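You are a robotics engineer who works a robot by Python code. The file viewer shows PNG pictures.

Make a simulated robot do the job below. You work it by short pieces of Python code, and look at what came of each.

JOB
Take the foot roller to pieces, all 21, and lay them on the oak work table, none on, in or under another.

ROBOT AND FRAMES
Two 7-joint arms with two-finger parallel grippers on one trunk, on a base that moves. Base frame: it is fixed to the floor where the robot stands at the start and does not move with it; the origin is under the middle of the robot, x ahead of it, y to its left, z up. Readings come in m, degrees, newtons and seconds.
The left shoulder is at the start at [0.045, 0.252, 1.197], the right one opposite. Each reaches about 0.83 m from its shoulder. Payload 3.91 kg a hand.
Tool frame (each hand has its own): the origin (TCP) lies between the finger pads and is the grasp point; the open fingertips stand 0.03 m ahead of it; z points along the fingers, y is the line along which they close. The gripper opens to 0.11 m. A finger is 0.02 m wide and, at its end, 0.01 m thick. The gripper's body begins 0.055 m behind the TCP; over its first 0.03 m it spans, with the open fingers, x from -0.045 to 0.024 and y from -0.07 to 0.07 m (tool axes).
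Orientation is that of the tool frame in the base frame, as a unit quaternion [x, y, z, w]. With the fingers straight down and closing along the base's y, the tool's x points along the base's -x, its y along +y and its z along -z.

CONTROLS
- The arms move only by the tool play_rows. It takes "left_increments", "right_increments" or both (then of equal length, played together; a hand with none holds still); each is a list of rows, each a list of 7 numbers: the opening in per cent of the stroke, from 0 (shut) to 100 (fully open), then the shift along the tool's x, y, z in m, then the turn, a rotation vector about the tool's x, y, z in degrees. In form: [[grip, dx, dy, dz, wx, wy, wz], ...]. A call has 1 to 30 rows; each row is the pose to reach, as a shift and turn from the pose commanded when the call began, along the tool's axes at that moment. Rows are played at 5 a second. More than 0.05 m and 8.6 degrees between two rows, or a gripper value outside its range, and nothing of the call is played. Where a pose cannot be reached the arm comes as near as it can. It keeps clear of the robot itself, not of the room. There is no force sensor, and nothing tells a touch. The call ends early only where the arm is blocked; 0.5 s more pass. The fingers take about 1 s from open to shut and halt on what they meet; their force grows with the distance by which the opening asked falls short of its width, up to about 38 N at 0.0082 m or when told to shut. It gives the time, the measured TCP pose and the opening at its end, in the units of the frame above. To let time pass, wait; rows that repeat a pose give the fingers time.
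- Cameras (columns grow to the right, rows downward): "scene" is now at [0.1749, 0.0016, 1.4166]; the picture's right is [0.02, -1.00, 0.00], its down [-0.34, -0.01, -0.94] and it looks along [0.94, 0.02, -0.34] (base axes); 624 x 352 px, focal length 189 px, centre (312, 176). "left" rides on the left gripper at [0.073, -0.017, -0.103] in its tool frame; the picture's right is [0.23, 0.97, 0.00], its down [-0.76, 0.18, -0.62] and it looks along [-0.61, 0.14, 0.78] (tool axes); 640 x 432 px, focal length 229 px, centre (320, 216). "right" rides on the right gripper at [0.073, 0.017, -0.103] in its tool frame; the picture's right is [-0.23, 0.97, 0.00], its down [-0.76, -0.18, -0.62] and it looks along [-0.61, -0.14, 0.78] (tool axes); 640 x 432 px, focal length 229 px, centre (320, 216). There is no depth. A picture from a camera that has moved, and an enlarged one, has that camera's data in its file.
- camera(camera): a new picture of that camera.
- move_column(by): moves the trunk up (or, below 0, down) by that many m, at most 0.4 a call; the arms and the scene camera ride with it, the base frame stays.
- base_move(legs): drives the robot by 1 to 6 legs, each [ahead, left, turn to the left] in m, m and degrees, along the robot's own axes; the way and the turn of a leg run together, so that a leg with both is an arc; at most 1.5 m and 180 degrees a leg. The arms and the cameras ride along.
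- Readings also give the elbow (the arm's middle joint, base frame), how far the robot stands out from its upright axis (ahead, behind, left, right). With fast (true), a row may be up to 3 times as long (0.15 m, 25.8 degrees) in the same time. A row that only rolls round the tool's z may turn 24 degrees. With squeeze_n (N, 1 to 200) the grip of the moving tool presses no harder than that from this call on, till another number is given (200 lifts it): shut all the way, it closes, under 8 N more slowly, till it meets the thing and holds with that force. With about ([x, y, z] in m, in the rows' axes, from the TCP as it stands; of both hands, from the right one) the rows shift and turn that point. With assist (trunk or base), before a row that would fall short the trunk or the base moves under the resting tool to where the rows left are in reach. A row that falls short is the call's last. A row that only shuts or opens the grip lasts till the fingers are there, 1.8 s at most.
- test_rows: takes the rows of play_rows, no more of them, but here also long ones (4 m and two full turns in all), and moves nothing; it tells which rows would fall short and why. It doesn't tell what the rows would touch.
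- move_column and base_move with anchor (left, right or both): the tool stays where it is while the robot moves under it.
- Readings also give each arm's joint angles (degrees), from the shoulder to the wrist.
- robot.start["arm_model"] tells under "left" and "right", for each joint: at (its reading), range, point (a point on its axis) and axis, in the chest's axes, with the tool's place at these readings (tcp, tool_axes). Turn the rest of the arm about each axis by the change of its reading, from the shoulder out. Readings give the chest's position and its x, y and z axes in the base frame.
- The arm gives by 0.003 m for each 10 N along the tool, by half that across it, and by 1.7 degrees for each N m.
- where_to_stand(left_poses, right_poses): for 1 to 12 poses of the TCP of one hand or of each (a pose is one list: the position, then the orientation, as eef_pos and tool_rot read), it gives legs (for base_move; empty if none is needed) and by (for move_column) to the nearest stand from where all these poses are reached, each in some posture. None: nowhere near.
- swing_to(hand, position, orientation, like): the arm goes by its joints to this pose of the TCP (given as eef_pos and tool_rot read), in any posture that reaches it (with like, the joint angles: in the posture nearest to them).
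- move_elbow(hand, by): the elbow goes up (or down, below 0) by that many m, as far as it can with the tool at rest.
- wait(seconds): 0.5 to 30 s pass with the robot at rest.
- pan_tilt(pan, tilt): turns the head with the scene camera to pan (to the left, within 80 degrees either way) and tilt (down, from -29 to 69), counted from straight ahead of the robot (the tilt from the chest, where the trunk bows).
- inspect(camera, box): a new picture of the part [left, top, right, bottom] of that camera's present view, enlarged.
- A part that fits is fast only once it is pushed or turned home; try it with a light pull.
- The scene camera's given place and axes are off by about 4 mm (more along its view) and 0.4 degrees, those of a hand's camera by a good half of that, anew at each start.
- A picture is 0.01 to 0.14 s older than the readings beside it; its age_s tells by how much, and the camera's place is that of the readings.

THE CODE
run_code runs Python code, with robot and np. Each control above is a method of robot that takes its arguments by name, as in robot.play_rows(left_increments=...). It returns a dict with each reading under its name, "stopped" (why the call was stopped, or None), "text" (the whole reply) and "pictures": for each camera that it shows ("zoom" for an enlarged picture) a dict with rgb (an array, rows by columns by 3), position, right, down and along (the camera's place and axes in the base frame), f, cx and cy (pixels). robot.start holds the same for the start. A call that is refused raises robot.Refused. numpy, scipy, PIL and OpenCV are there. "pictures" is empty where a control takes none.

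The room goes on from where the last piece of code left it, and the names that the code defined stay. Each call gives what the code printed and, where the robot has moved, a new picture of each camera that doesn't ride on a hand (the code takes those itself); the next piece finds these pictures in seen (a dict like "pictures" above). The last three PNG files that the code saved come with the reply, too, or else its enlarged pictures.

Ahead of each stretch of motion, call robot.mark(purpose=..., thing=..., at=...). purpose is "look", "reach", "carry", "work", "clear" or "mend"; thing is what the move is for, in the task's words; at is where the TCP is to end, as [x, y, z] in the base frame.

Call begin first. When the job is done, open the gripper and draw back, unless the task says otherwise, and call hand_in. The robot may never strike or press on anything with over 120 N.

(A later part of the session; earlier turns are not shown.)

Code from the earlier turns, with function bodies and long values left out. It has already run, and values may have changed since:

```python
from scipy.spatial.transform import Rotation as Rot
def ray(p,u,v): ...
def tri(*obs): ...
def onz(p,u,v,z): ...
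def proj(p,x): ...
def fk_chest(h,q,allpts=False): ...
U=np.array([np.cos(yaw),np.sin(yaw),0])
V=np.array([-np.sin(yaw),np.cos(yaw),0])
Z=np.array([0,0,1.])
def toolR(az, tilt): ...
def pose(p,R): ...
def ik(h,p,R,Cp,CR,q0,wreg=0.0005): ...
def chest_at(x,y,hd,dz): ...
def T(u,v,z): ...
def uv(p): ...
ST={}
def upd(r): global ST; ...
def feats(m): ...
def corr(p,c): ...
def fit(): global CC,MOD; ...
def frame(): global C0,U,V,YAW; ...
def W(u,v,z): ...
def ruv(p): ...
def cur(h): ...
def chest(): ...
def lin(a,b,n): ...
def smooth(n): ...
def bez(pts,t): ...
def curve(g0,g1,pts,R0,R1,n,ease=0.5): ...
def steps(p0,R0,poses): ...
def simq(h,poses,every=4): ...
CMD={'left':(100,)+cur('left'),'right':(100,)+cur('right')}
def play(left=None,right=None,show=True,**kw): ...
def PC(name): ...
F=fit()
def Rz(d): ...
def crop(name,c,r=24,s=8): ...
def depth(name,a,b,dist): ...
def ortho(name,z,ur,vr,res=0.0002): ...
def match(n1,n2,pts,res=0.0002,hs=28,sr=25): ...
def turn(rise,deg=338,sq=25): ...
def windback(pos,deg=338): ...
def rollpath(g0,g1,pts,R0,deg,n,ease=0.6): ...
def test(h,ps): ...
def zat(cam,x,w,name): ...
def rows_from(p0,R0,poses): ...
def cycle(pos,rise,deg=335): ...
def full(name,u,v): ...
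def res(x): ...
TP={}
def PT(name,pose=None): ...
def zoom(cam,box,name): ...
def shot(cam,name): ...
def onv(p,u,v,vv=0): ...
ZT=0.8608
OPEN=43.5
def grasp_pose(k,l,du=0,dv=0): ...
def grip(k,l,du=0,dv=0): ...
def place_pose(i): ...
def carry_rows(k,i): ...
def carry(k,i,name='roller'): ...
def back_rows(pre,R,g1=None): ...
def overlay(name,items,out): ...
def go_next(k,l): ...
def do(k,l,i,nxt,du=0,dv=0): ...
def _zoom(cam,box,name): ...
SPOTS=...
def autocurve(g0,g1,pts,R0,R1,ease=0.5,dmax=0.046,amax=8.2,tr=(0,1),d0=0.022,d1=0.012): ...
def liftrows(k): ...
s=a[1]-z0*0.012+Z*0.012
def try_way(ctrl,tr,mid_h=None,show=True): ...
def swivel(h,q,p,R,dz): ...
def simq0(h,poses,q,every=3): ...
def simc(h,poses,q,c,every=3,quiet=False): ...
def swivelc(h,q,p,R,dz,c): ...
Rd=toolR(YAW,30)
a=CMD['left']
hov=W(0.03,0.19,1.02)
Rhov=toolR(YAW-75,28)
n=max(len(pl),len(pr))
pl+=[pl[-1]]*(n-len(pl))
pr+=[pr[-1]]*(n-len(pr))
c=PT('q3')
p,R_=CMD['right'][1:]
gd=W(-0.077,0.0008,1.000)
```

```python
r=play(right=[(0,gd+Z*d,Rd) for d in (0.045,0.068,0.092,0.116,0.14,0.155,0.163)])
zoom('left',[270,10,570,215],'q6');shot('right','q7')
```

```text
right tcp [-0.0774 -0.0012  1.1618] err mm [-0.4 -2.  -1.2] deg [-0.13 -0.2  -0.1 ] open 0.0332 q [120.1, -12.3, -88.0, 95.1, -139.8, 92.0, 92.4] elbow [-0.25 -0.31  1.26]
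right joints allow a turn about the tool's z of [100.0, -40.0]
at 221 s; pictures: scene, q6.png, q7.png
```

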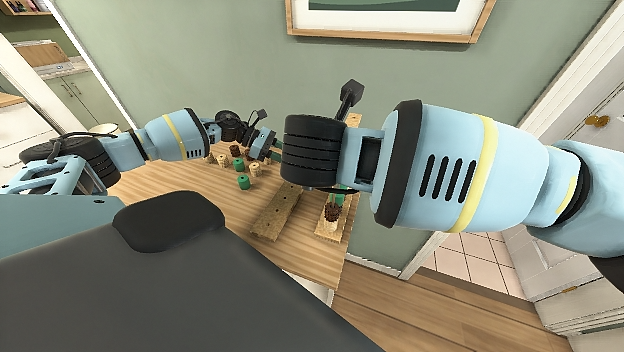

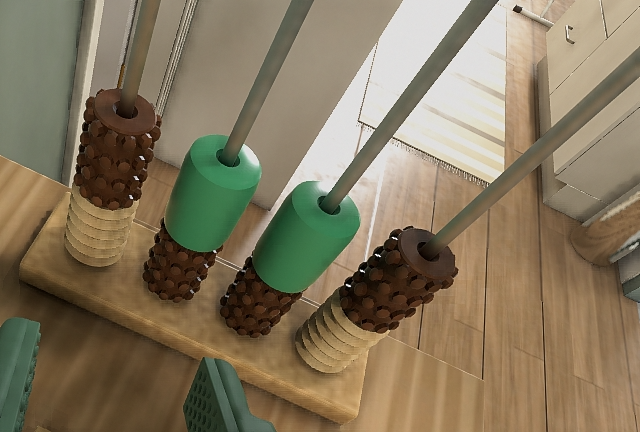

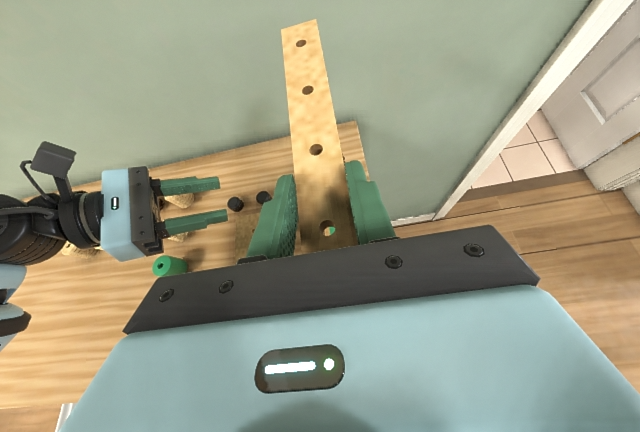

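```python
d=0.10*V-0.022*U;hd=np.radians(ST['robot x, y, heading'][2])
leg=[float(d[0]*np.cos(hd)+d[1]*np.sin(hd)),float(-d[0]*np.sin(hd)+d[1]*np.cos(hd)),0.0];print(leg)
b0=np.array(ST['robot x, y, heading'])
robot.mark(purpose='carry',thing='divider',at=[float(x) for x in CMD['right'][1]+d])
r=upd(robot.base_move(legs=[leg]));print(r['text'])
b1=np.array(ST['robot x, y, heading']);Rb=Rz(b1[2]-b0[2])
for h in ('left','right'):
    g_,p,R_=CMD[h];CMD[h]=(g_,Rb@(p-[b0[0],b0[1],0])+[b1[0],b1[1],0],Rb@R_)
    print(h,ruv(CMD[h][1]),ruv(cur(h)[0]),np.degrees(Rot.from_matrix(cur(h)[1]@CMD[h][2].T).as_rotvec()))
shot('right','r2');shot('left','r3')
```

```text
[-0.04639677868921296, 0.09127616845192503, 0.0]
clock: 222.8
left_eef_pos: [0.7484, 0.3268, 1.0204]
left_tool_rot: [-0.603, 0.609, -0.362, -0.366]
left_opening: 0.0481
left_joint angles: [65.6, 78.6, -53.3, 91.0, -38.7, 52.2, -75.5]
left_elbow: [0.4962, 0.6697, 1.1462]
right_eef_pos: [0.5942, 0.1724, 1.1622]
right_tool_rot: [0.857, -0.116, 0.496, 0.07]
right_opening: 0.0332
right_joint angles: [120.1, -12.4, -88.1, 95.1, -139.9, 92.0, 92.4]
right_elbow: [0.3421, -0.0789, 1.2594]
trunk travel left (down, up): [-0.456, 0.058]
robot x, y, heading: [0.1013, 0.2344, -30.1]
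stands out: [0.554, 0.28, 0.647, 0.317]
chest position: [0.1283, 0.22, 1.2054]
chest axes: [[0.8155, -0.4708, -0.3365], [0.4998, 0.8661, -0.0004], [0.2916, -0.1679, 0.9417]]
head pan, tilt: [34.9, 41.9]
left [0.0051 0.2906 1.02  ] [0.0086 0.2907 1.0204] [ 0.017   0.0273 -0.0212]
right [-0.1026  0.1017  1.163 ] [-0.0992  0.1009  1.1622] [-0.3141 -0.0784 -0.017 ]
at 223 s; pictures: scene, r2.png, r3.png
```

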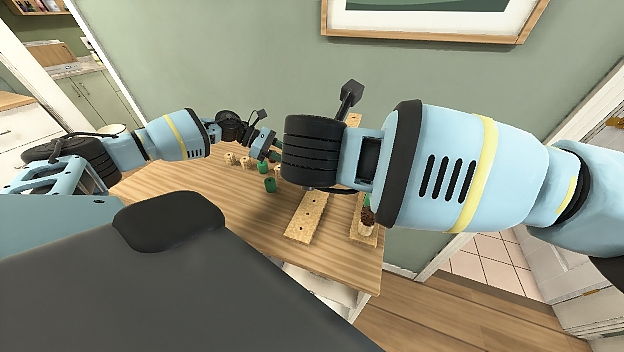

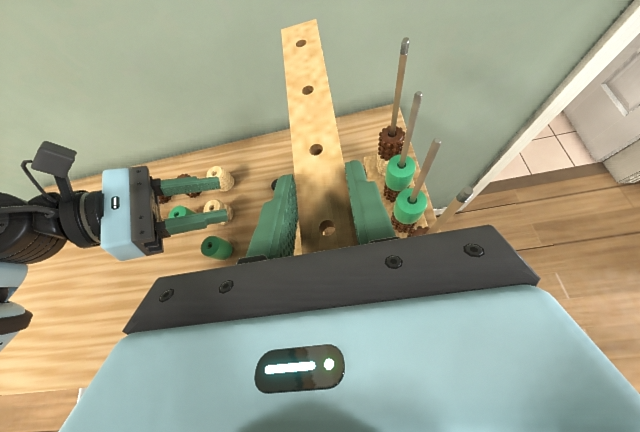

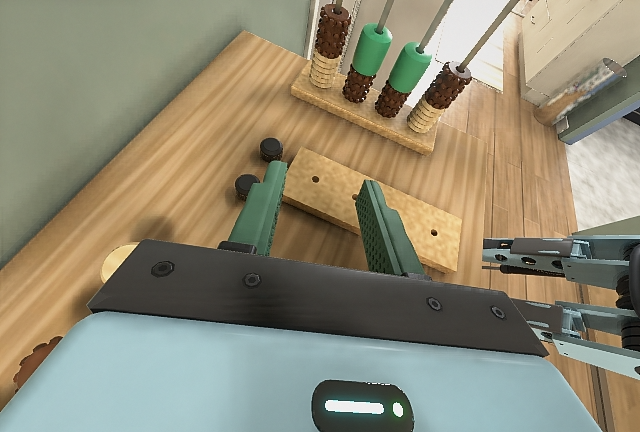

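```python
CMD['left']=(OPEN,hov+d,Rz(-0.1)@Rhov);CMD['right']=(0,gd+Z*0.163+d,Rz(-0.1)@Rd)
TP['r3']=CMD['left'][1:];c=PT('r3')
print('base corners',ruv(onz(c,432,154,ZT)),ruv(onz(c,291,93,ZT)),'plate corners',ruv(onz(c,302,146,ZT+0.017)),ruv(onz(c,461,217,ZT+0.017)))
b=CMD['right'];tg=W(-0.108,0.0905,ZT+0.0262)
ps=autocurve(0,0,[b[1],W(-0.108,0.0905,1.1),W(-0.108,0.0905,1.0),tg+Z*0.018],b[2],Rd,dmax=0.04,d0=0.015)+[(0,tg+Z*0.006,Rd),(0,tg,Rd)]
t=test('right',ps);print(len(ps),t)
if t.startswith('every'):
    robot.mark(purpose='carry',thing='divider',at=[float(x) for x in tg])
    r=play(right=ps)
    shot('right','r4');zoom('left',[270,60,570,260],'r5')
```

```text
base corners [-0.1297  0.0273  0.8608] [0.126  0.035  0.8608] plate corners [0.065  0.1388 0.8778] [-0.181   0.1376  0.8778]
11 every row is in reach
right tcp [-0.1079  0.0886  0.8865] err mm [ 0.1 -1.9 -0.5] deg [-0.17 -0.04  0.01] open 0.0332 q [96.0, -15.6, -117.6, 86.3, -164.0, 81.0, 112.5] elbow [-0.29 -0.19  1.11]
right joints allow a turn about the tool's z of [60.0, -10.0]
at 225 s; pictures: scene, r4.png, r5.png
```

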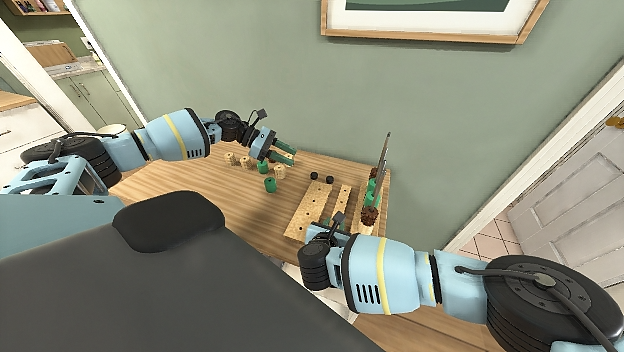

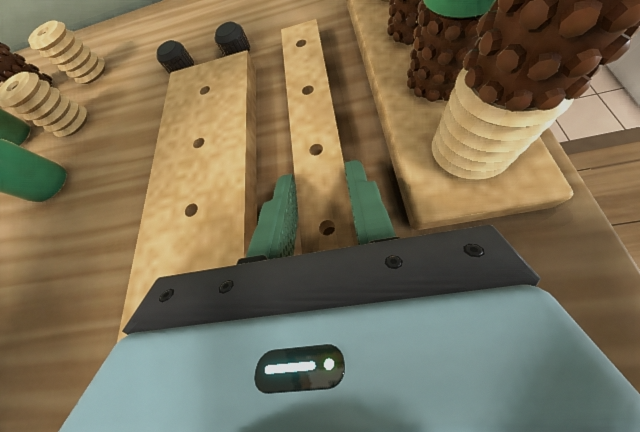

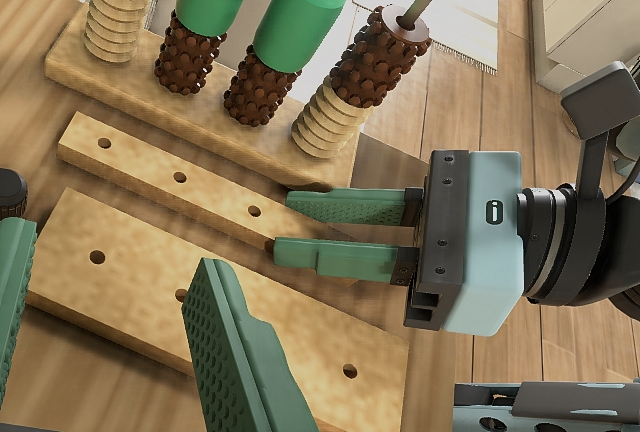

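```python
b=CMD['right'];a=CMD['left'];zr=b[2][:,2];s2=b[1]-zr*0.03+Z*0.012
pr=[(41,b[1],b[2]),(41,b[1]-zr*0.012+Z*0.006,b[2]),(41,s2,b[2])]+autocurve(41,60,[s2,s2-zr*0.06+Z*0.01,W(-0.21,-0.03,0.96),W(-0.2,-0.17,0.98)],b[2],toolR(YAW,60))
g,R=grasp_pose(0,2);pre=g-R[:,2]*0.045
pl=autocurve(OPEN,OPEN,[a[1],W(-0.04,0.2,1.04),pre-R[:,2]*0.05,pre],a[2],R)
pl=[a]*6+pl;n=max(len(pl),len(pr));pl+=[pl[-1]]*(n-len(pl));pr+=[pr[-1]]*(n-len(pr))
print(np.array([ruv(p[1]) for p in pr]).round(3).T);print(np.array([ruv(p[1]) for p in pl]).round(3).T)
t=robot.test_rows(left_increments=rows_from(a[1],a[2],pl),right_increments=rows_from(b[1],b[2],pr))['text'];print(t)
if t.startswith('every'):
    robot.mark(purpose='reach',thing='roller 2 from the bottom on rod 1',at=[float(x) for x in pre])
    r=play(pl,pr)
    zoom('left',[190,60,430,222],'n0');overlay('n0',[(0,2),(1,2)],'n0.png');shot('left','s5')
```

```text
[[-0.108 -0.118 -0.134 -0.153 -0.173 -0.187 -0.196 -0.201 -0.202 -0.202 -0.201 -0.2   -0.2   -0.2  ]
 [ 0.09   0.09   0.091  0.084  0.061  0.024 -0.018 -0.062 -0.101 -0.132 -0.155 -0.17  -0.17  -0.17 ]
 [ 0.887  0.899  0.914  0.928  0.942  0.952  0.96   0.966  0.971  0.975  0.978  0.98   0.98   0.98 ]]
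[[ 0.008  0.008  0.008  0.008  0.008  0.008 -0.004 -0.019 -0.038 -0.056 -0.071 -0.08  -0.085 -0.086]
 [ 0.29   0.29   0.29   0.29   0.29   0.29   0.268  0.237  0.2    0.16   0.123  0.093  0.072  0.058]
 [ 1.02   1.02   1.02   1.02   1.02   1.02   1.024  1.026  1.025  1.019  1.01   1.     0.991  0.984]]
every row is in reach
left tcp [-0.0863  0.0576  0.9849] err mm [-0.1 -0.3  0.8] deg [ 0.36 -0.14  0.06] open 0.0481 q [72.4, 59.2, -65.5, 110.8, -68.1, 37.7, -49.2] elbow [-0.26  0.49  1.09]
right tcp [-0.2008 -0.1707  0.9787] err mm [-0.8 -0.7 -1.3] deg [ 0.02 -0.07  0.14] open 0.0661 q [112.3, 35.8, -104.3, 130.9, -127.3, 75.8, 87.5] elbow [-0.37 -0.46  1.2 ]
left joints allow a turn about the tool's z of [120.0, -300.0]
right joints allow a turn about the tool's z of [130.0, -290.0]
at 229 s; pictures: scene, n0.png, s5.png
```

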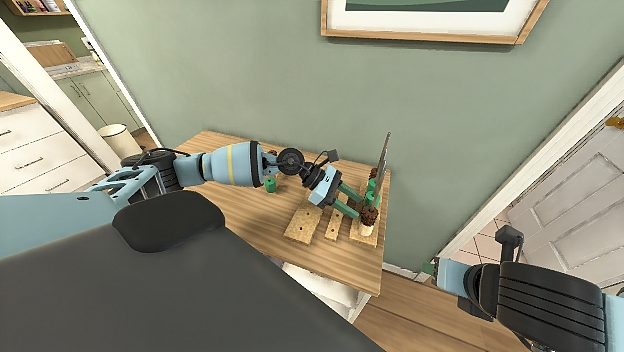

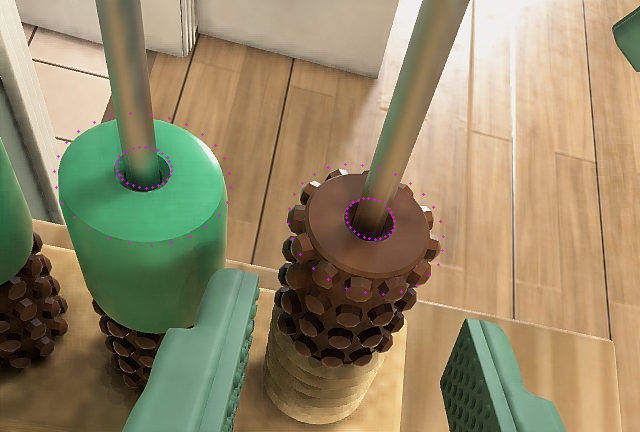

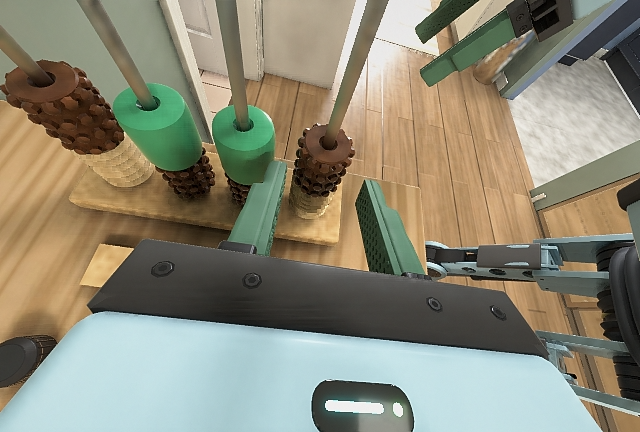

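```python
SH=np.array([-0.479,0.261])
SPOTS=SPOTS[:8]+[(-0.02,v) for v in (0.435,0.515,0.595,0.675)]+[(-0.10,v) for v in (0.39,0.47,0.55,0.63)]
print([place_pose(i)[2] for i in range(8,16)])
order=[(k,2) for k in range(4)]+[(k,1) for k in range(4)]
def cycle_rows(j):
    save=CMD['left'];k,l=order[j];g,R=grasp_pose(k,l);CMD['left']=(0,g,R)
    c=carry_rows(k,8+j);CMD['left']=c[-1];bk=[]
    if j<7:
        g2,R2=grasp_pose(*order[j+1]);bk=back_rows(g2-R2[:,2]*0.045,R2)
    CMD['left']=save
    return [(0,g,R)],c,bk
q=np.array(ST['left_joint angles'])
for j in range(8):
    for nm,ps in zip(('grip','place','back'),cycle_rows(j)):
        if ps:
            q,w,el=simc('left',ps,q,chest(),quiet=True);print(j,nm,len(ps),q.round(),round(w,4),el.round(2))
```

```text
[-50, -50, -40, -15, -50, -50, -50, -40]
0 grip 1 [ 73.  53. -69. 108. -74.  35. -46.] 0.0 [-0.24  0.45  1.07]
0 place 24 [  76.   91.  -96.   86.   10.   37. -120.] 0.0001 [-0.38  0.58  1.18]
0 back 15 [ 79.  54. -70.  97. -58.  42. -60.] 0.0001 [-0.23  0.46  1.1 ]
1 grip 1 [ 79.  48. -73.  94. -61.  39. -58.] 0.0 [-0.21  0.43  1.09]
1 place 24 [  75.   89.  -99.   69.   11.   52. -120.] 0.0001 [-0.37  0.58  1.18]
1 back 17 [ 86.  48. -75.  81. -48.  47. -70.] 0.0001 [-0.2   0.43  1.11]
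2 grip 1 [ 86.  43. -77.  78. -50.  44. -69.] 0.0 [-0.19  0.4   1.1 ]
2 place 26 [  83.   88. -112.   57.   21.   56. -121.] 0.0001 [-0.37  0.58  1.17]
2 back 19 [ 92.  40. -81.  61. -39.  55. -80.] 0.0001 [-0.18  0.38  1.12]
3 grip 1 [ 91.  34. -81.  57. -40.  52. -80.] 0.0 [-0.17  0.35  1.11]
3 place 29 [ 122.   96. -147.   62.   28.   36. -118.] 0.0001 [-0.41  0.59  1.17]
3 back 20 [ 68.  57. -68. 107. -65.  35. -58.] 0.0001 [-0.26  0.48  1.07]
4 grip 1 [ 69.  51. -71. 103. -71.  32. -54.] 0.0 [-0.24  0.45  1.06]
4 place 24 [ 108.  104. -128.  107.    2.   25. -121.] 0.0001 [-0.45  0.59  1.18]
4 back 14 [ 80.  53. -78.  93. -50.  37. -70.] 0.0001 [-0.23  0.45  1.09]
5 grip 1 [ 80.  47. -80.  90. -52.  34. -69.] 0.0 [-0.21  0.42  1.08]
5 place 26 [ 113.  106. -131.   93.   -4.   40. -116.] 0.0002 [-0.46  0.6   1.18]
5 back 16 [ 91.  47. -91.  77. -33.  42. -84.] 0.0002 [-0.19  0.42  1.12]
6 grip 1 [ 90.  41. -92.  73. -33.  39. -85.] 0.0 [-0.18  0.39  1.11]
6 place 27 [ 131.  108. -142.   75.  -13.   56. -111.] 0.0002 [-0.46  0.59  1.15]
6 back 18 [ 100.   36. -106.   56.  -12.   51.  -97.] 0.0002 [-0.17  0.36  1.14]
7 grip 1 [  97.   30. -105.   51.  -12.   49.  -98.] 0.0001 [-0.16  0.33  1.13]
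7 place 29 [ 159.  120. -140.   61.  -42.   67.  -95.] 0.0001 [-0.48  0.57  1.07]
at 229 s; pictures: none, as the robot has not moved
```

```python
def look(j):
    g_,c,bk=cycle_rows(j);seq=g_+c[1::2]+[c[-1]]+bk[1::2]+bk[-1:]
    t=test('left',seq[:30]);print('lookahead',t);return t.startswith('every')
def step(j,**kw):
    if look(j):return do(*order[j],8+j,order[j+1] if j<7 else None,**kw)
step(0,dv=0.0003)
```

```text
lookahead every row is in reach
left tcp [-0.0876  0.0194  0.9637] err mm [-1.4  0.9  0.7] deg [ 0.15 -0.03  0.19] open 0.0406 q [72.9, 52.9, -68.6, 108.0, -74.3, 34.9, -45.1] elbow [-0.24  0.45  1.07]
left joints allow a turn about the tool's z of [130.0, -320.0]
24 every row is in reach
left tcp [-0.0324  0.4499  0.8986] err mm [-0.5  0.8  0.8] deg [-0.05  0.06 -0.1 ] open 0.0406 q [74.0, 91.5, -94.0, 86.0, 9.7, 37.0, -119.8] elbow [-0.38  0.58  1.18]
left joints allow a turn about the tool's z of [50.0, -290.0]
15 every row is in reach
left tcp [-0.0284  0.0586  0.9863] err mm [0.3 0.5 2.2] deg [-0.27  0.34 -0.08] open 0.0476 q [80.7, 54.7, -72.0, 96.9, -55.8, 41.2, -61.0] elbow [-0.23  0.46  1.1 ]
left joints allow a turn about the tool's z of [120.0, -290.0]
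at 239 s; pictures: scene, m03.png, n0.png
```

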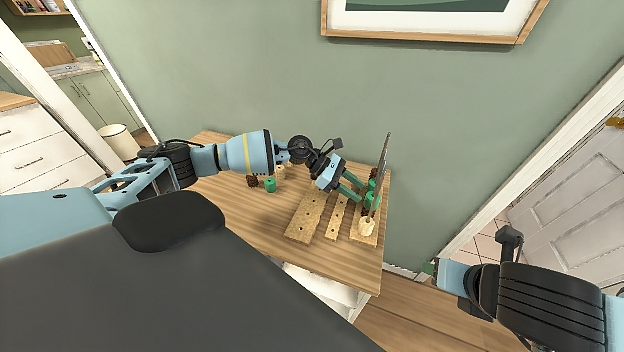

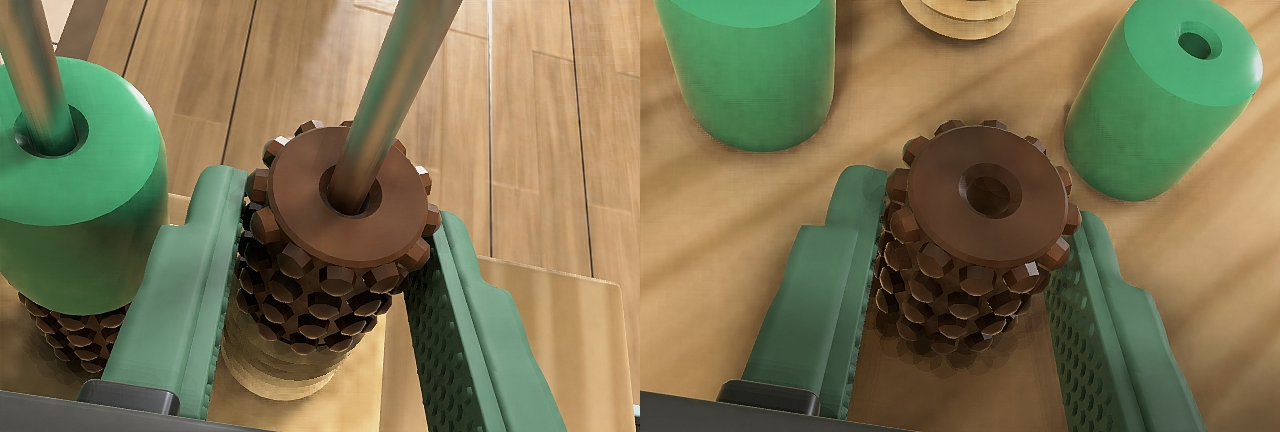

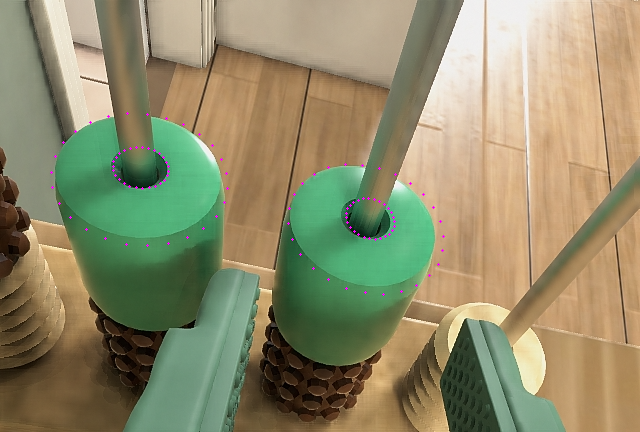

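```python
step(1,du=0.0005)
```

```text
lookahead every row is in reach
left tcp [-0.0284  0.0189  0.9648] err mm [-0.2  0.6  1.8] deg [-0.27  0.34 -0.08] open 0.0409 q [80.5, 48.7, -74.1, 94.1, -59.5, 37.9, -58.8] elbow [-0.22  0.43  1.09]
left joints allow a turn about the tool's z of [120.0, -300.0]
24 every row is in reach
left tcp [-0.031   0.5293  0.8974] err mm [ 0.8  0.1 -0.4] deg [-0.29 -0.02 -0.  ] open 0.0409 q [73.2, 89.2, -96.1, 68.3, 10.7, 52.7, -119.9] elbow [-0.37  0.58  1.17]
left joints allow a turn about the tool's z of [50.0, -290.0]
17 every row is in reach
left tcp [0.0294 0.058  0.9844] err mm [-0.1 -0.5  0.3] deg [0.11 0.19 0.07] open 0.0482 q [85.4, 48.3, -73.4, 81.6, -50.0, 47.9, -68.4] elbow [-0.21  0.43  1.11]
left joints allow a turn about the tool's z of [110.0, -290.0]
at 251 s; pictures: scene, m03.png, n0.png
```

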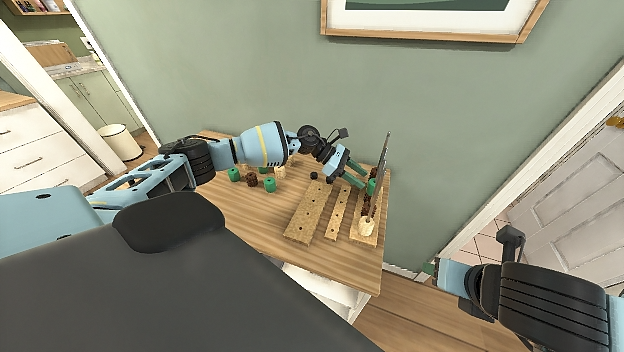

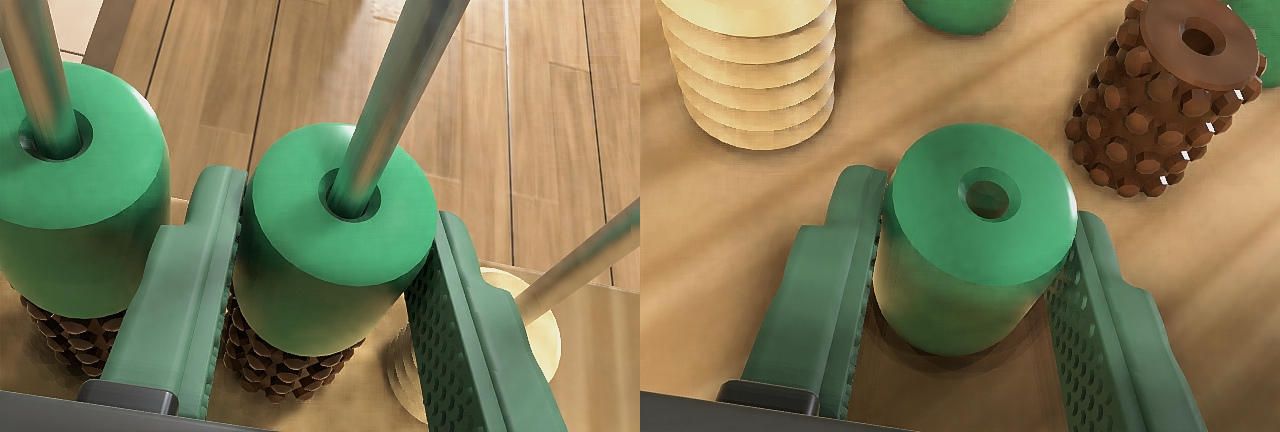

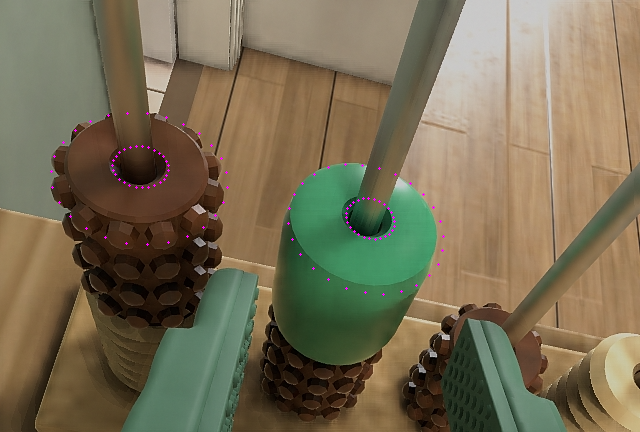

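```python
step(2,du=0.0004,dv=-0.0003)
```

```text
lookahead every row is in reach
left tcp [0.029  0.0177 0.9637] err mm [-0.9 -0.7  0.7] deg [ 0.08  0.29 -0.09] open 0.041 q [84.7, 42.5, -74.6, 78.5, -52.2, 44.9, -67.6] elbow [-0.19  0.4   1.09]
left joints allow a turn about the tool's z of [110.0, -290.0]
26 every row is in reach
left tcp [-0.0346  0.6063  0.8988] err mm [-0.4 -0.6  1. ] deg [0.3  0.2  0.03] open 0.0407 q [77.1, 88.9, -105.2, 57.4, 19.5, 56.2, -120.2] elbow [-0.37  0.58  1.17]
left joints allow a turn about the tool's z of [50.0, -290.0]
19 every row is in reach
left tcp [0.0872 0.0584 0.9855] err mm [-0.6 -0.2  1.4] deg [ 0.01  0.28 -0.26] open 0.0481 q [91.8, 39.8, -78.9, 61.2, -40.8, 55.7, -78.9] elbow [-0.18  0.38  1.12]
left joints allow a turn about the tool's z of [100.0, -280.0]
at 263 s; pictures: scene, m03.png, n0.png
```

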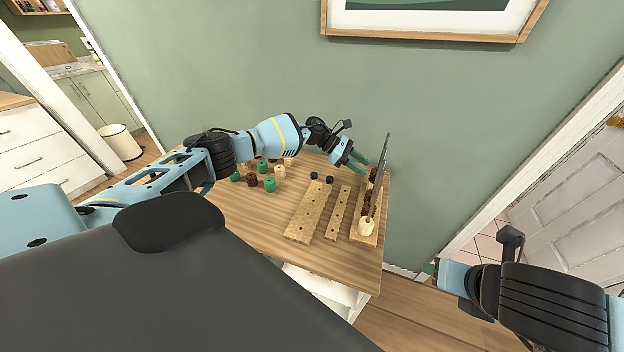

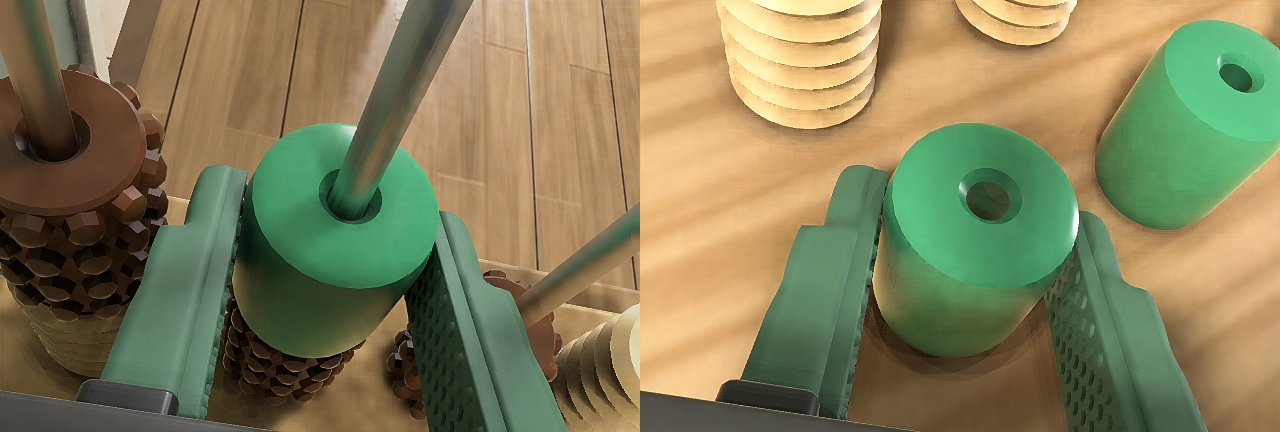

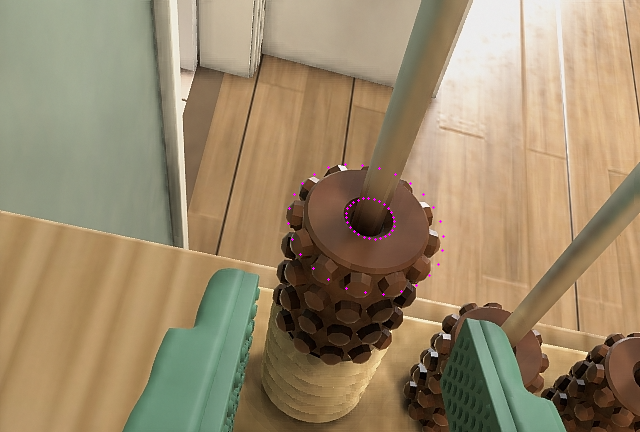

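```python
def clearance(ps,nplaced):
    # hand's lower points against the tops of standing rollers
    pts=[(x,y,z) for x in (-0.01,0.01) for y in (-0.04,-0.03,0.03,0.04) for z in (0.03,0,-0.03)]+[(x,y,z) for x in (-0.03,) for y in (-0.07,-0.035,0,0.035,0.07) for z in (-0.055,-0.085)]+[(-0.046,y,z) for y in (-0.02,0.02) for z in (-0.055,-0.1)]+[(-0.06,y,-0.19) for y in (-0.05,0,0.05)]
    best=9
    for g_,p,R_ in ps:
        X=np.array([ruv(p+R_@np.array(t)) for t in pts])
        for u,v in SPOTS[:nplaced]:
            dr=np.maximum(np.hypot(X[:,0]-u,X[:,1]-v)-0.021,0);dz=np.maximum(X[:,2]-0.91,0)
            best=min(best,np.hypot(dr,dz).min())
    return round(best,4)
for j in range(3,8):
    g_,c,bk=cycle_rows(j);print(j,clearance(g_+c,8+j),clearance(bk[3:],9+j) if bk else None)
step(3,du=0.0003,dv=-0.0003)
```

```text
3 0.0171 0.0324
4 0.0294 0.0422
5 0.0289 0.0395
6 0.0289 0.0376
7 0.0232 None
lookahead every row is in reach
left tcp [0.0863 0.0189 0.9649] err mm [-1.8  0.3  1.9] deg [ 0.01  0.23 -0.04] open 0.0407 q [90.5, 34.1, -79.1, 57.6, -42.0, 53.1, -79.1] elbow [-0.17  0.35  1.11]
left joints allow a turn about the tool's z of [100.0, -280.0]
29 every row is in reach
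left tcp [-0.0382  0.6801  0.8988] err mm [-0.3  0.3  1. ] deg [0.1  0.13 0.1 ] open 0.0407 q [113.4, 95.4, -139.3, 62.3, 29.9, 36.7, -119.4] elbow [-0.41  0.59  1.17]
left joints allow a turn about the tool's z of [50.0, -290.0]
20 every row is in reach
left tcp [-0.0858  0.0588  0.9368] err mm [0.4 0.9 0.7] deg [ 0.06  0.15 -0.  ] open 0.0476 q [62.0, 55.8, -58.8, 106.9, -70.3, 39.0, -54.8] elbow [-0.27  0.48  1.05]
left joints allow a turn about the tool's z of [120.0, -310.0]
at 276 s; pictures: scene, m03.png, n0.png
```

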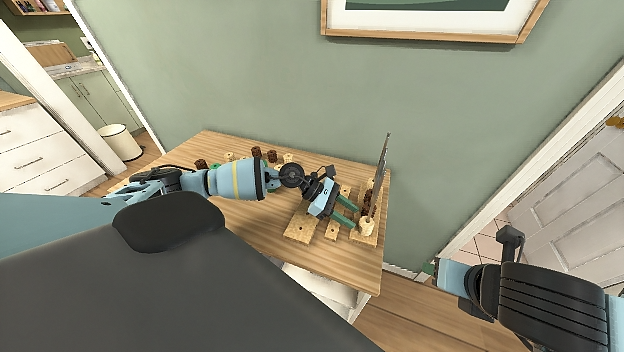

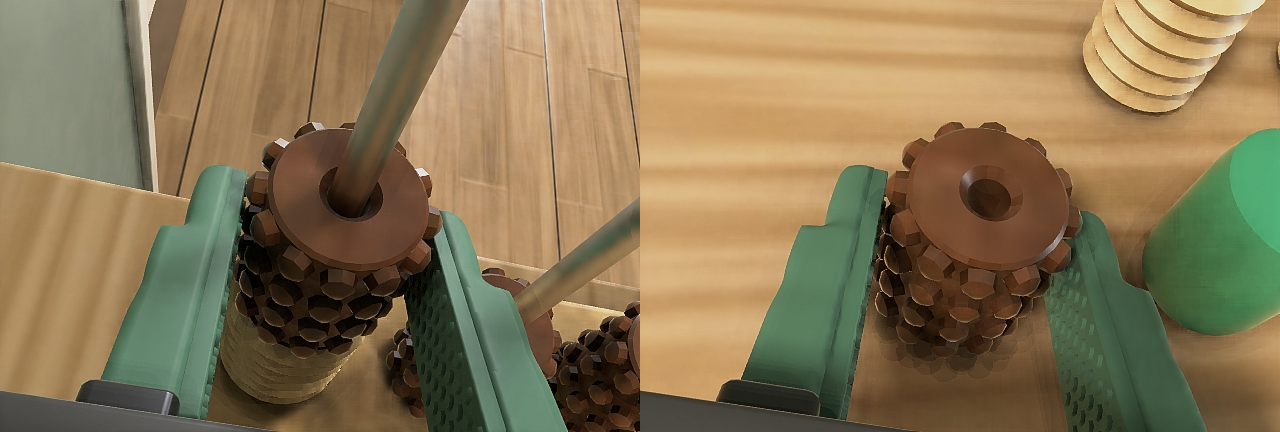

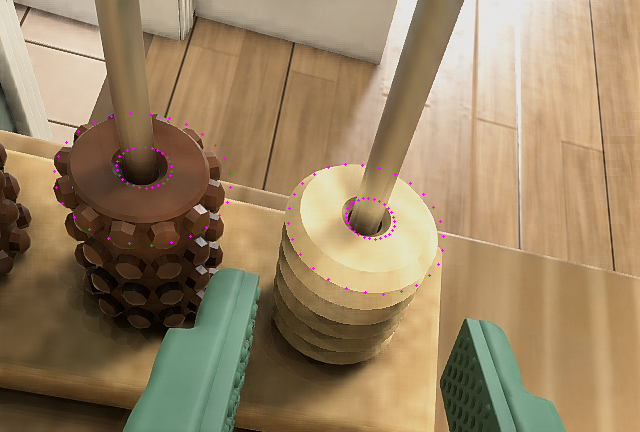

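```python
step(4,du=0.0005,dv=-0.0003)
```

```text
lookahead every row is in reach
left tcp [-0.0872  0.0184  0.9163] err mm [-1.5  0.5  1.3] deg [ 0.12  0.24 -0.15] open 0.041 q [63.2, 49.2, -62.0, 103.6, -76.3, 36.6, -51.2] elbow [-0.25  0.45  1.04]
left joints allow a turn about the tool's z of [120.0, -330.0]
24 every row is in reach
left tcp [-0.1125  0.4048  0.8979] err mm [-0.6  0.6  0.1] deg [ 0.05  0.11 -0.21] open 0.041 q [100.6, 102.3, -123.0, 106.4, 7.7, 25.9, -125.3] elbow [-0.44  0.6   1.19]
left joints allow a turn about the tool's z of [110.0, -330.0]
14 every row is in reach
left tcp [-0.0301  0.0592  0.9363] err mm [-1.4  1.1  0.2] deg [ 0.2   0.35 -0.41] open 0.0482 q [77.5, 52.9, -74.3, 93.2, -53.4, 39.2, -68.1] elbow [-0.23  0.46  1.09]
left joints allow a turn about the tool's z of [110.0, -300.0]
at 286 s; pictures: scene, m03.png, n0.png
```

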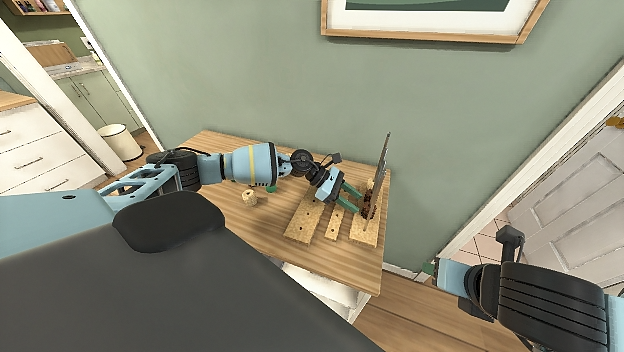

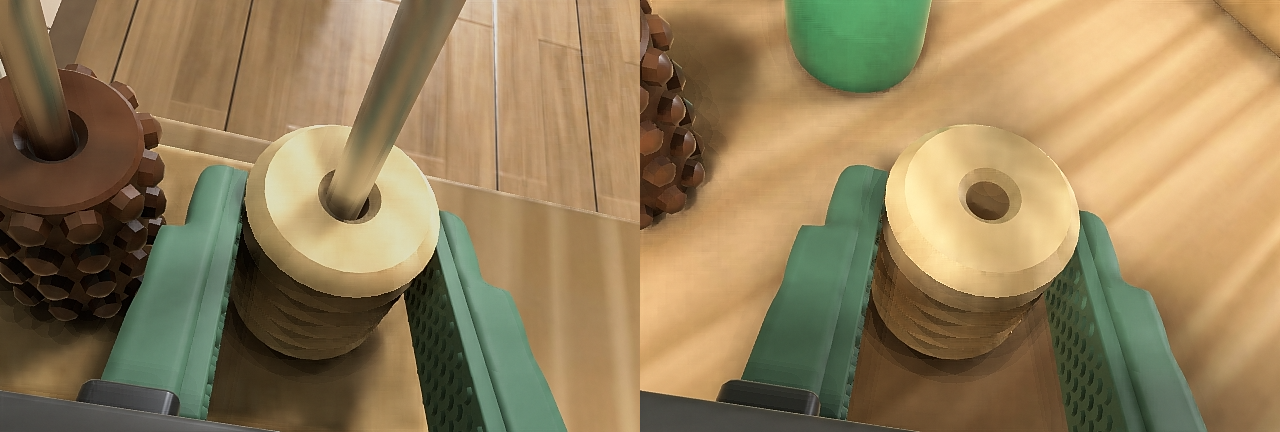

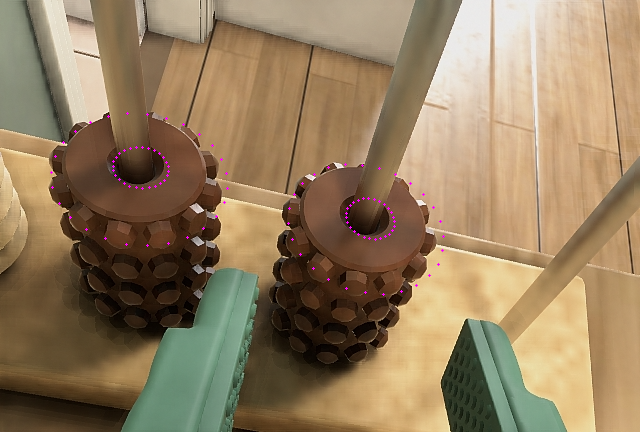

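```python
step(5,du=0.0012,dv=-0.0005)
```

```text
lookahead every row is in reach
left tcp [-0.0287  0.0173  0.9158] err mm [-1.2 -0.5  0.8] deg [ 0.2   0.35 -0.41] open 0.041 q [78.5, 46.7, -77.6, 89.6, -55.1, 35.5, -67.2] elbow [-0.21  0.42  1.07]
left joints allow a turn about the tool's z of [110.0, -310.0]
26 every row is in reach
left tcp [-0.112   0.4858  0.8995] err mm [-0.1  1.6  1.7] deg [-0.05  0.06 -0.1 ] open 0.041 q [110.1, 105.3, -129.0, 92.5, -1.8, 40.7, -117.5] elbow [-0.46  0.6   1.18]
left joints allow a turn about the tool's z of [100.0, -310.0]
16 every row is in reach
left tcp [0.0291 0.0581 0.9359] err mm [-0.4 -0.3 -0.2] deg [-0.02  0.06 -0.32] open 0.0482 q [90.0, 46.8, -88.6, 77.0, -35.0, 42.6, -82.7] elbow [-0.2   0.42  1.11]
left joints allow a turn about the tool's z of [100.0, -300.0]
at 298 s; pictures: scene, m03.png, n0.png
```

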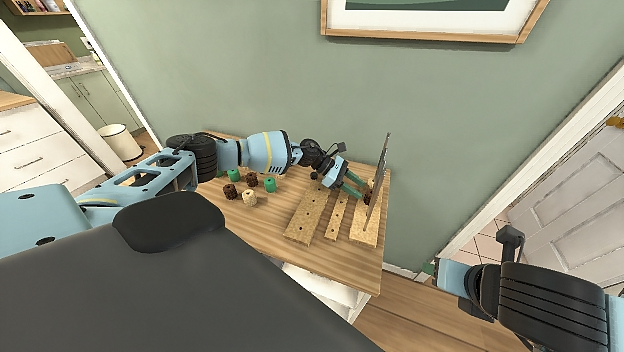

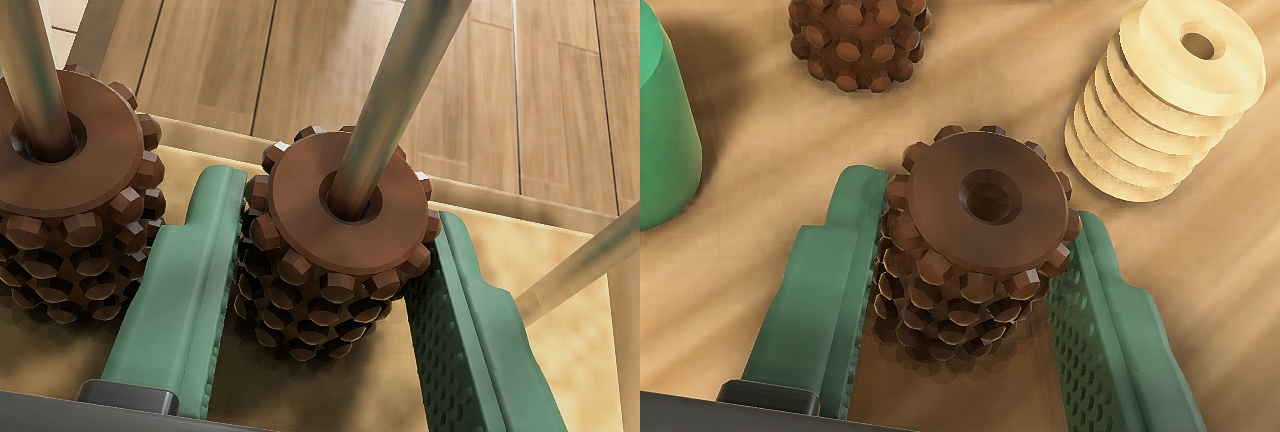

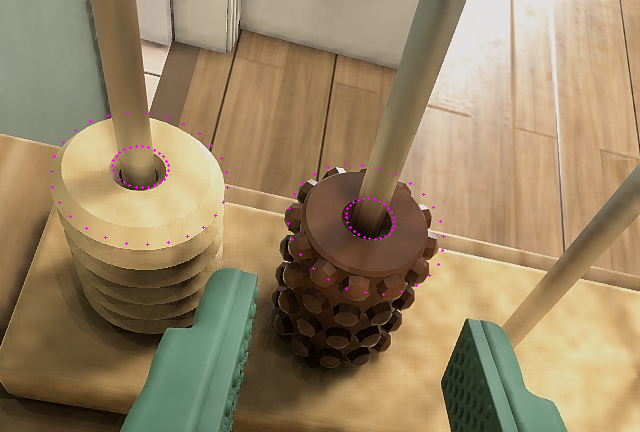

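```python
step(6,du=0.0008,dv=0.0)
```

```text
lookahead every row is in reach
left tcp [0.0296 0.0197 0.9156] err mm [-0.7  1.   0.6] deg [ 0.14 -0.11  0.05] open 0.0408 q [89.5, 40.9, -90.5, 73.4, -34.3, 39.3, -83.5] elbow [-0.18  0.39  1.1 ]
left joints allow a turn about the tool's z of [100.0, -300.0]
27 every row is in reach
left tcp [-0.1121  0.5643  0.8987] err mm [-0.2  0.1  0.9] deg [ 0.06 -0.13  0.03] open 0.0408 q [128.4, 107.5, -138.6, 75.3, -11.9, 56.5, -111.2] elbow [-0.46  0.59  1.15]
left joints allow a turn about the tool's z of [80.0, -300.0]
18 every row is in reach
left tcp [0.0871 0.058  0.9362] err mm [-0.7 -0.7  0.1] deg [0.02 0.31 0.1 ] open 0.0476 q [99.0, 36.7, -103.9, 55.8, -14.8, 50.9, -95.9] elbow [-0.17  0.36  1.14]
left joints allow a turn about the tool's z of [90.0, -290.0]
at 310 s; pictures: scene, m03.png, n0.png
```

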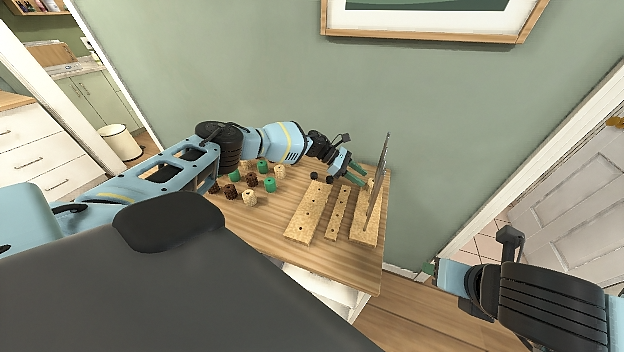

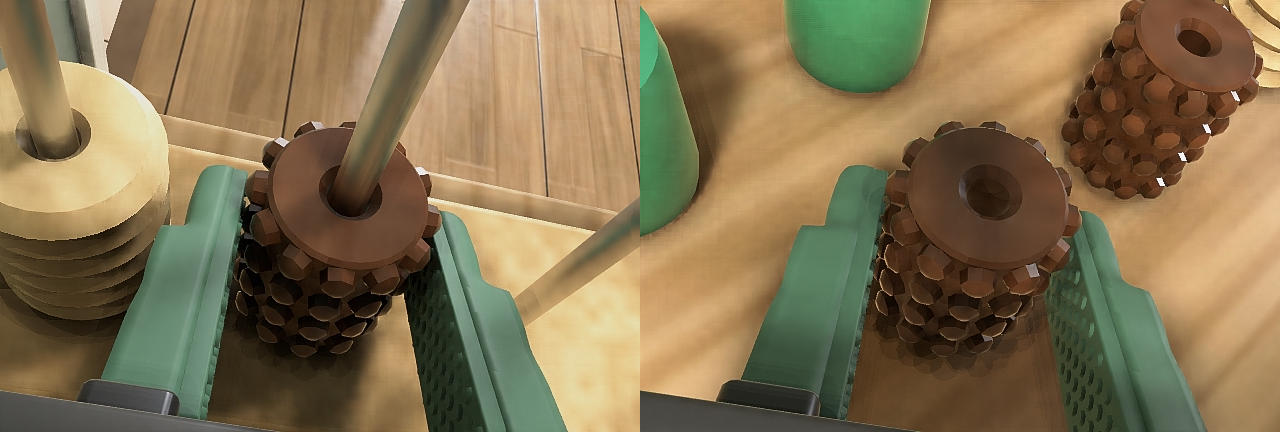

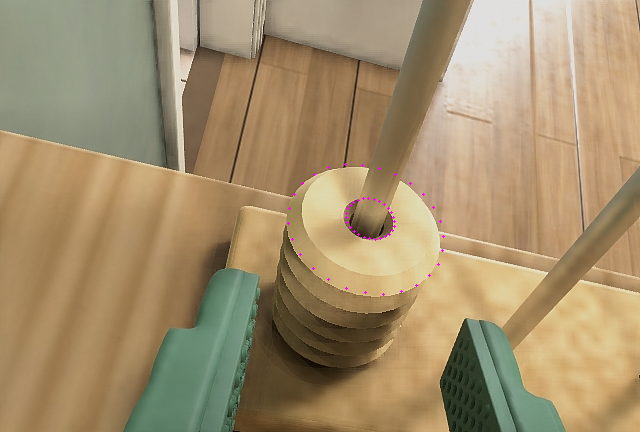

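```python
step(7,du=0.0004,dv=0.0)
```

```text
lookahead every row is in reach
left tcp [0.0872 0.0195 0.9155] err mm [-1.   0.6  0.5] deg [0.06 0.35 0.17] open 0.0407 q [96.2, 30.7, -102.7, 51.2, -15.1, 49.0, -96.2] elbow [-0.16  0.33  1.12]
left joints allow a turn about the tool's z of [90.0, -290.0]
29 every row is in reach
left tcp [-0.1145  0.6436  0.8995] err mm [-0.3  1.7  1.7] deg [-0.05 -0.04 -0.16] open 0.0407 q [157.5, 118.3, -141.0, 60.6, -39.3, 66.8, -95.9] elbow [-0.48  0.57  1.08]
left joints allow a turn about the tool's z of [80.0, -300.0]
at 318 s; pictures: scene, m03.png
```

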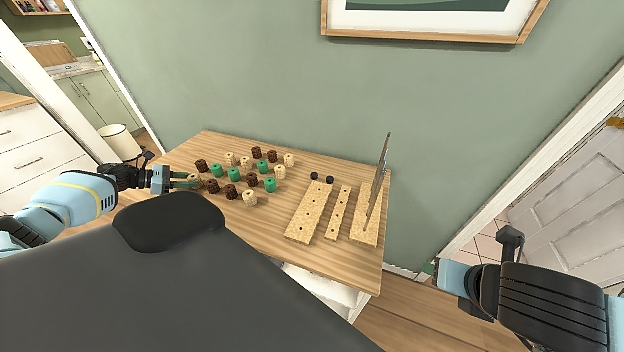

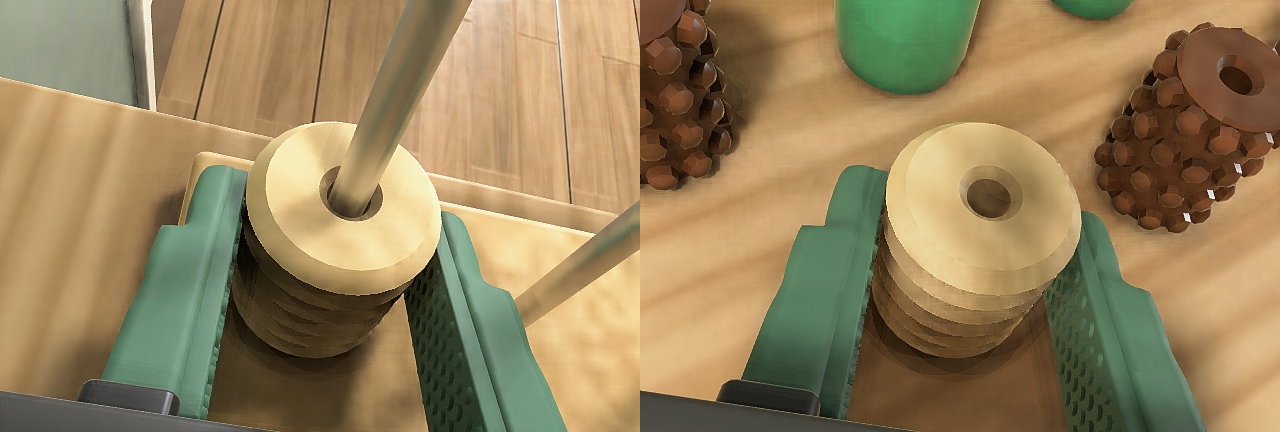

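```python
a=CMD['left'];z0=a[2][:,2];s=a[1]-z0*0.012+Z*0.012;end=W(-0.16,0.66,1.08)
ps=[(53,a[1],a[2]),(53,s,a[2]),(53,s+Z*0.028-z0*0.008,a[2])]+autocurve(53,100,[s+Z*0.028-z0*0.008,s+Z*0.09-z0*0.02,end],a[2],a[2])
t=test('left',ps);print(t)
if t.startswith('every'):
    robot.mark(purpose='clear',thing='last roller set down',at=[float(x) for x in end])
    r=play(left=ps)
    zoom('scene',[165,130,305,220],'t0');zoom('scene',[270,120,420,260],'t1');shot('left','t2')
```

```text
every row is in reach
left tcp [-0.1586  0.6629  1.0829] err mm [1.4 2.9 2.9] deg [-0.02  0.24 -0.22] open 0.1098 q [132.6, 121.2, -97.8, 75.3, -45.3, 78.1, -73.8] elbow [-0.53  0.58  1.13]
left joints allow a turn about the tool's z of [110.0, -300.0]
at 320 s; pictures: scene, t0.png, t1.png, t2.png
```

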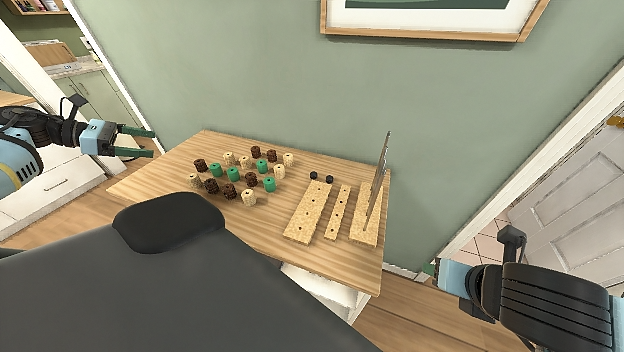

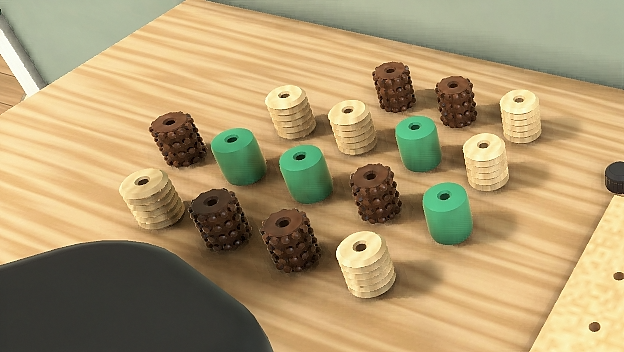

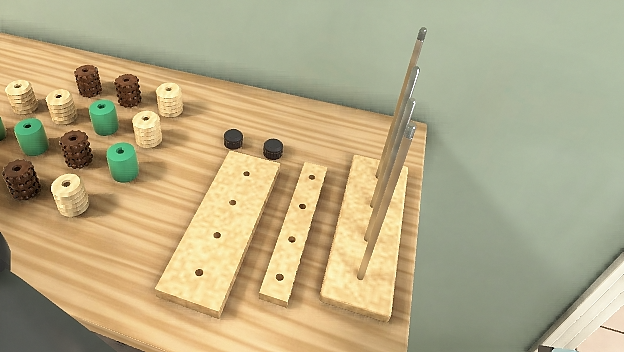

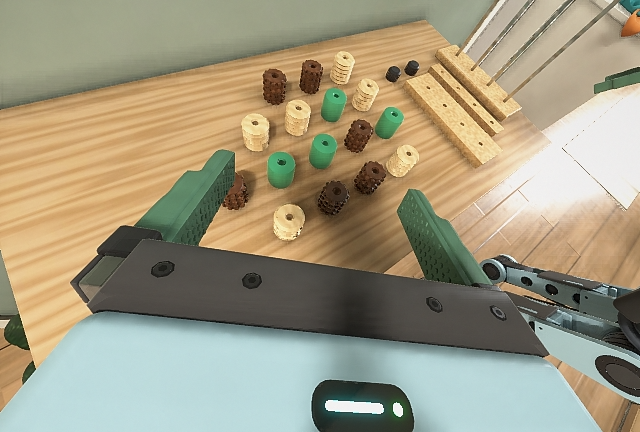

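Request:
hand_in()

```text
Handed in.
```

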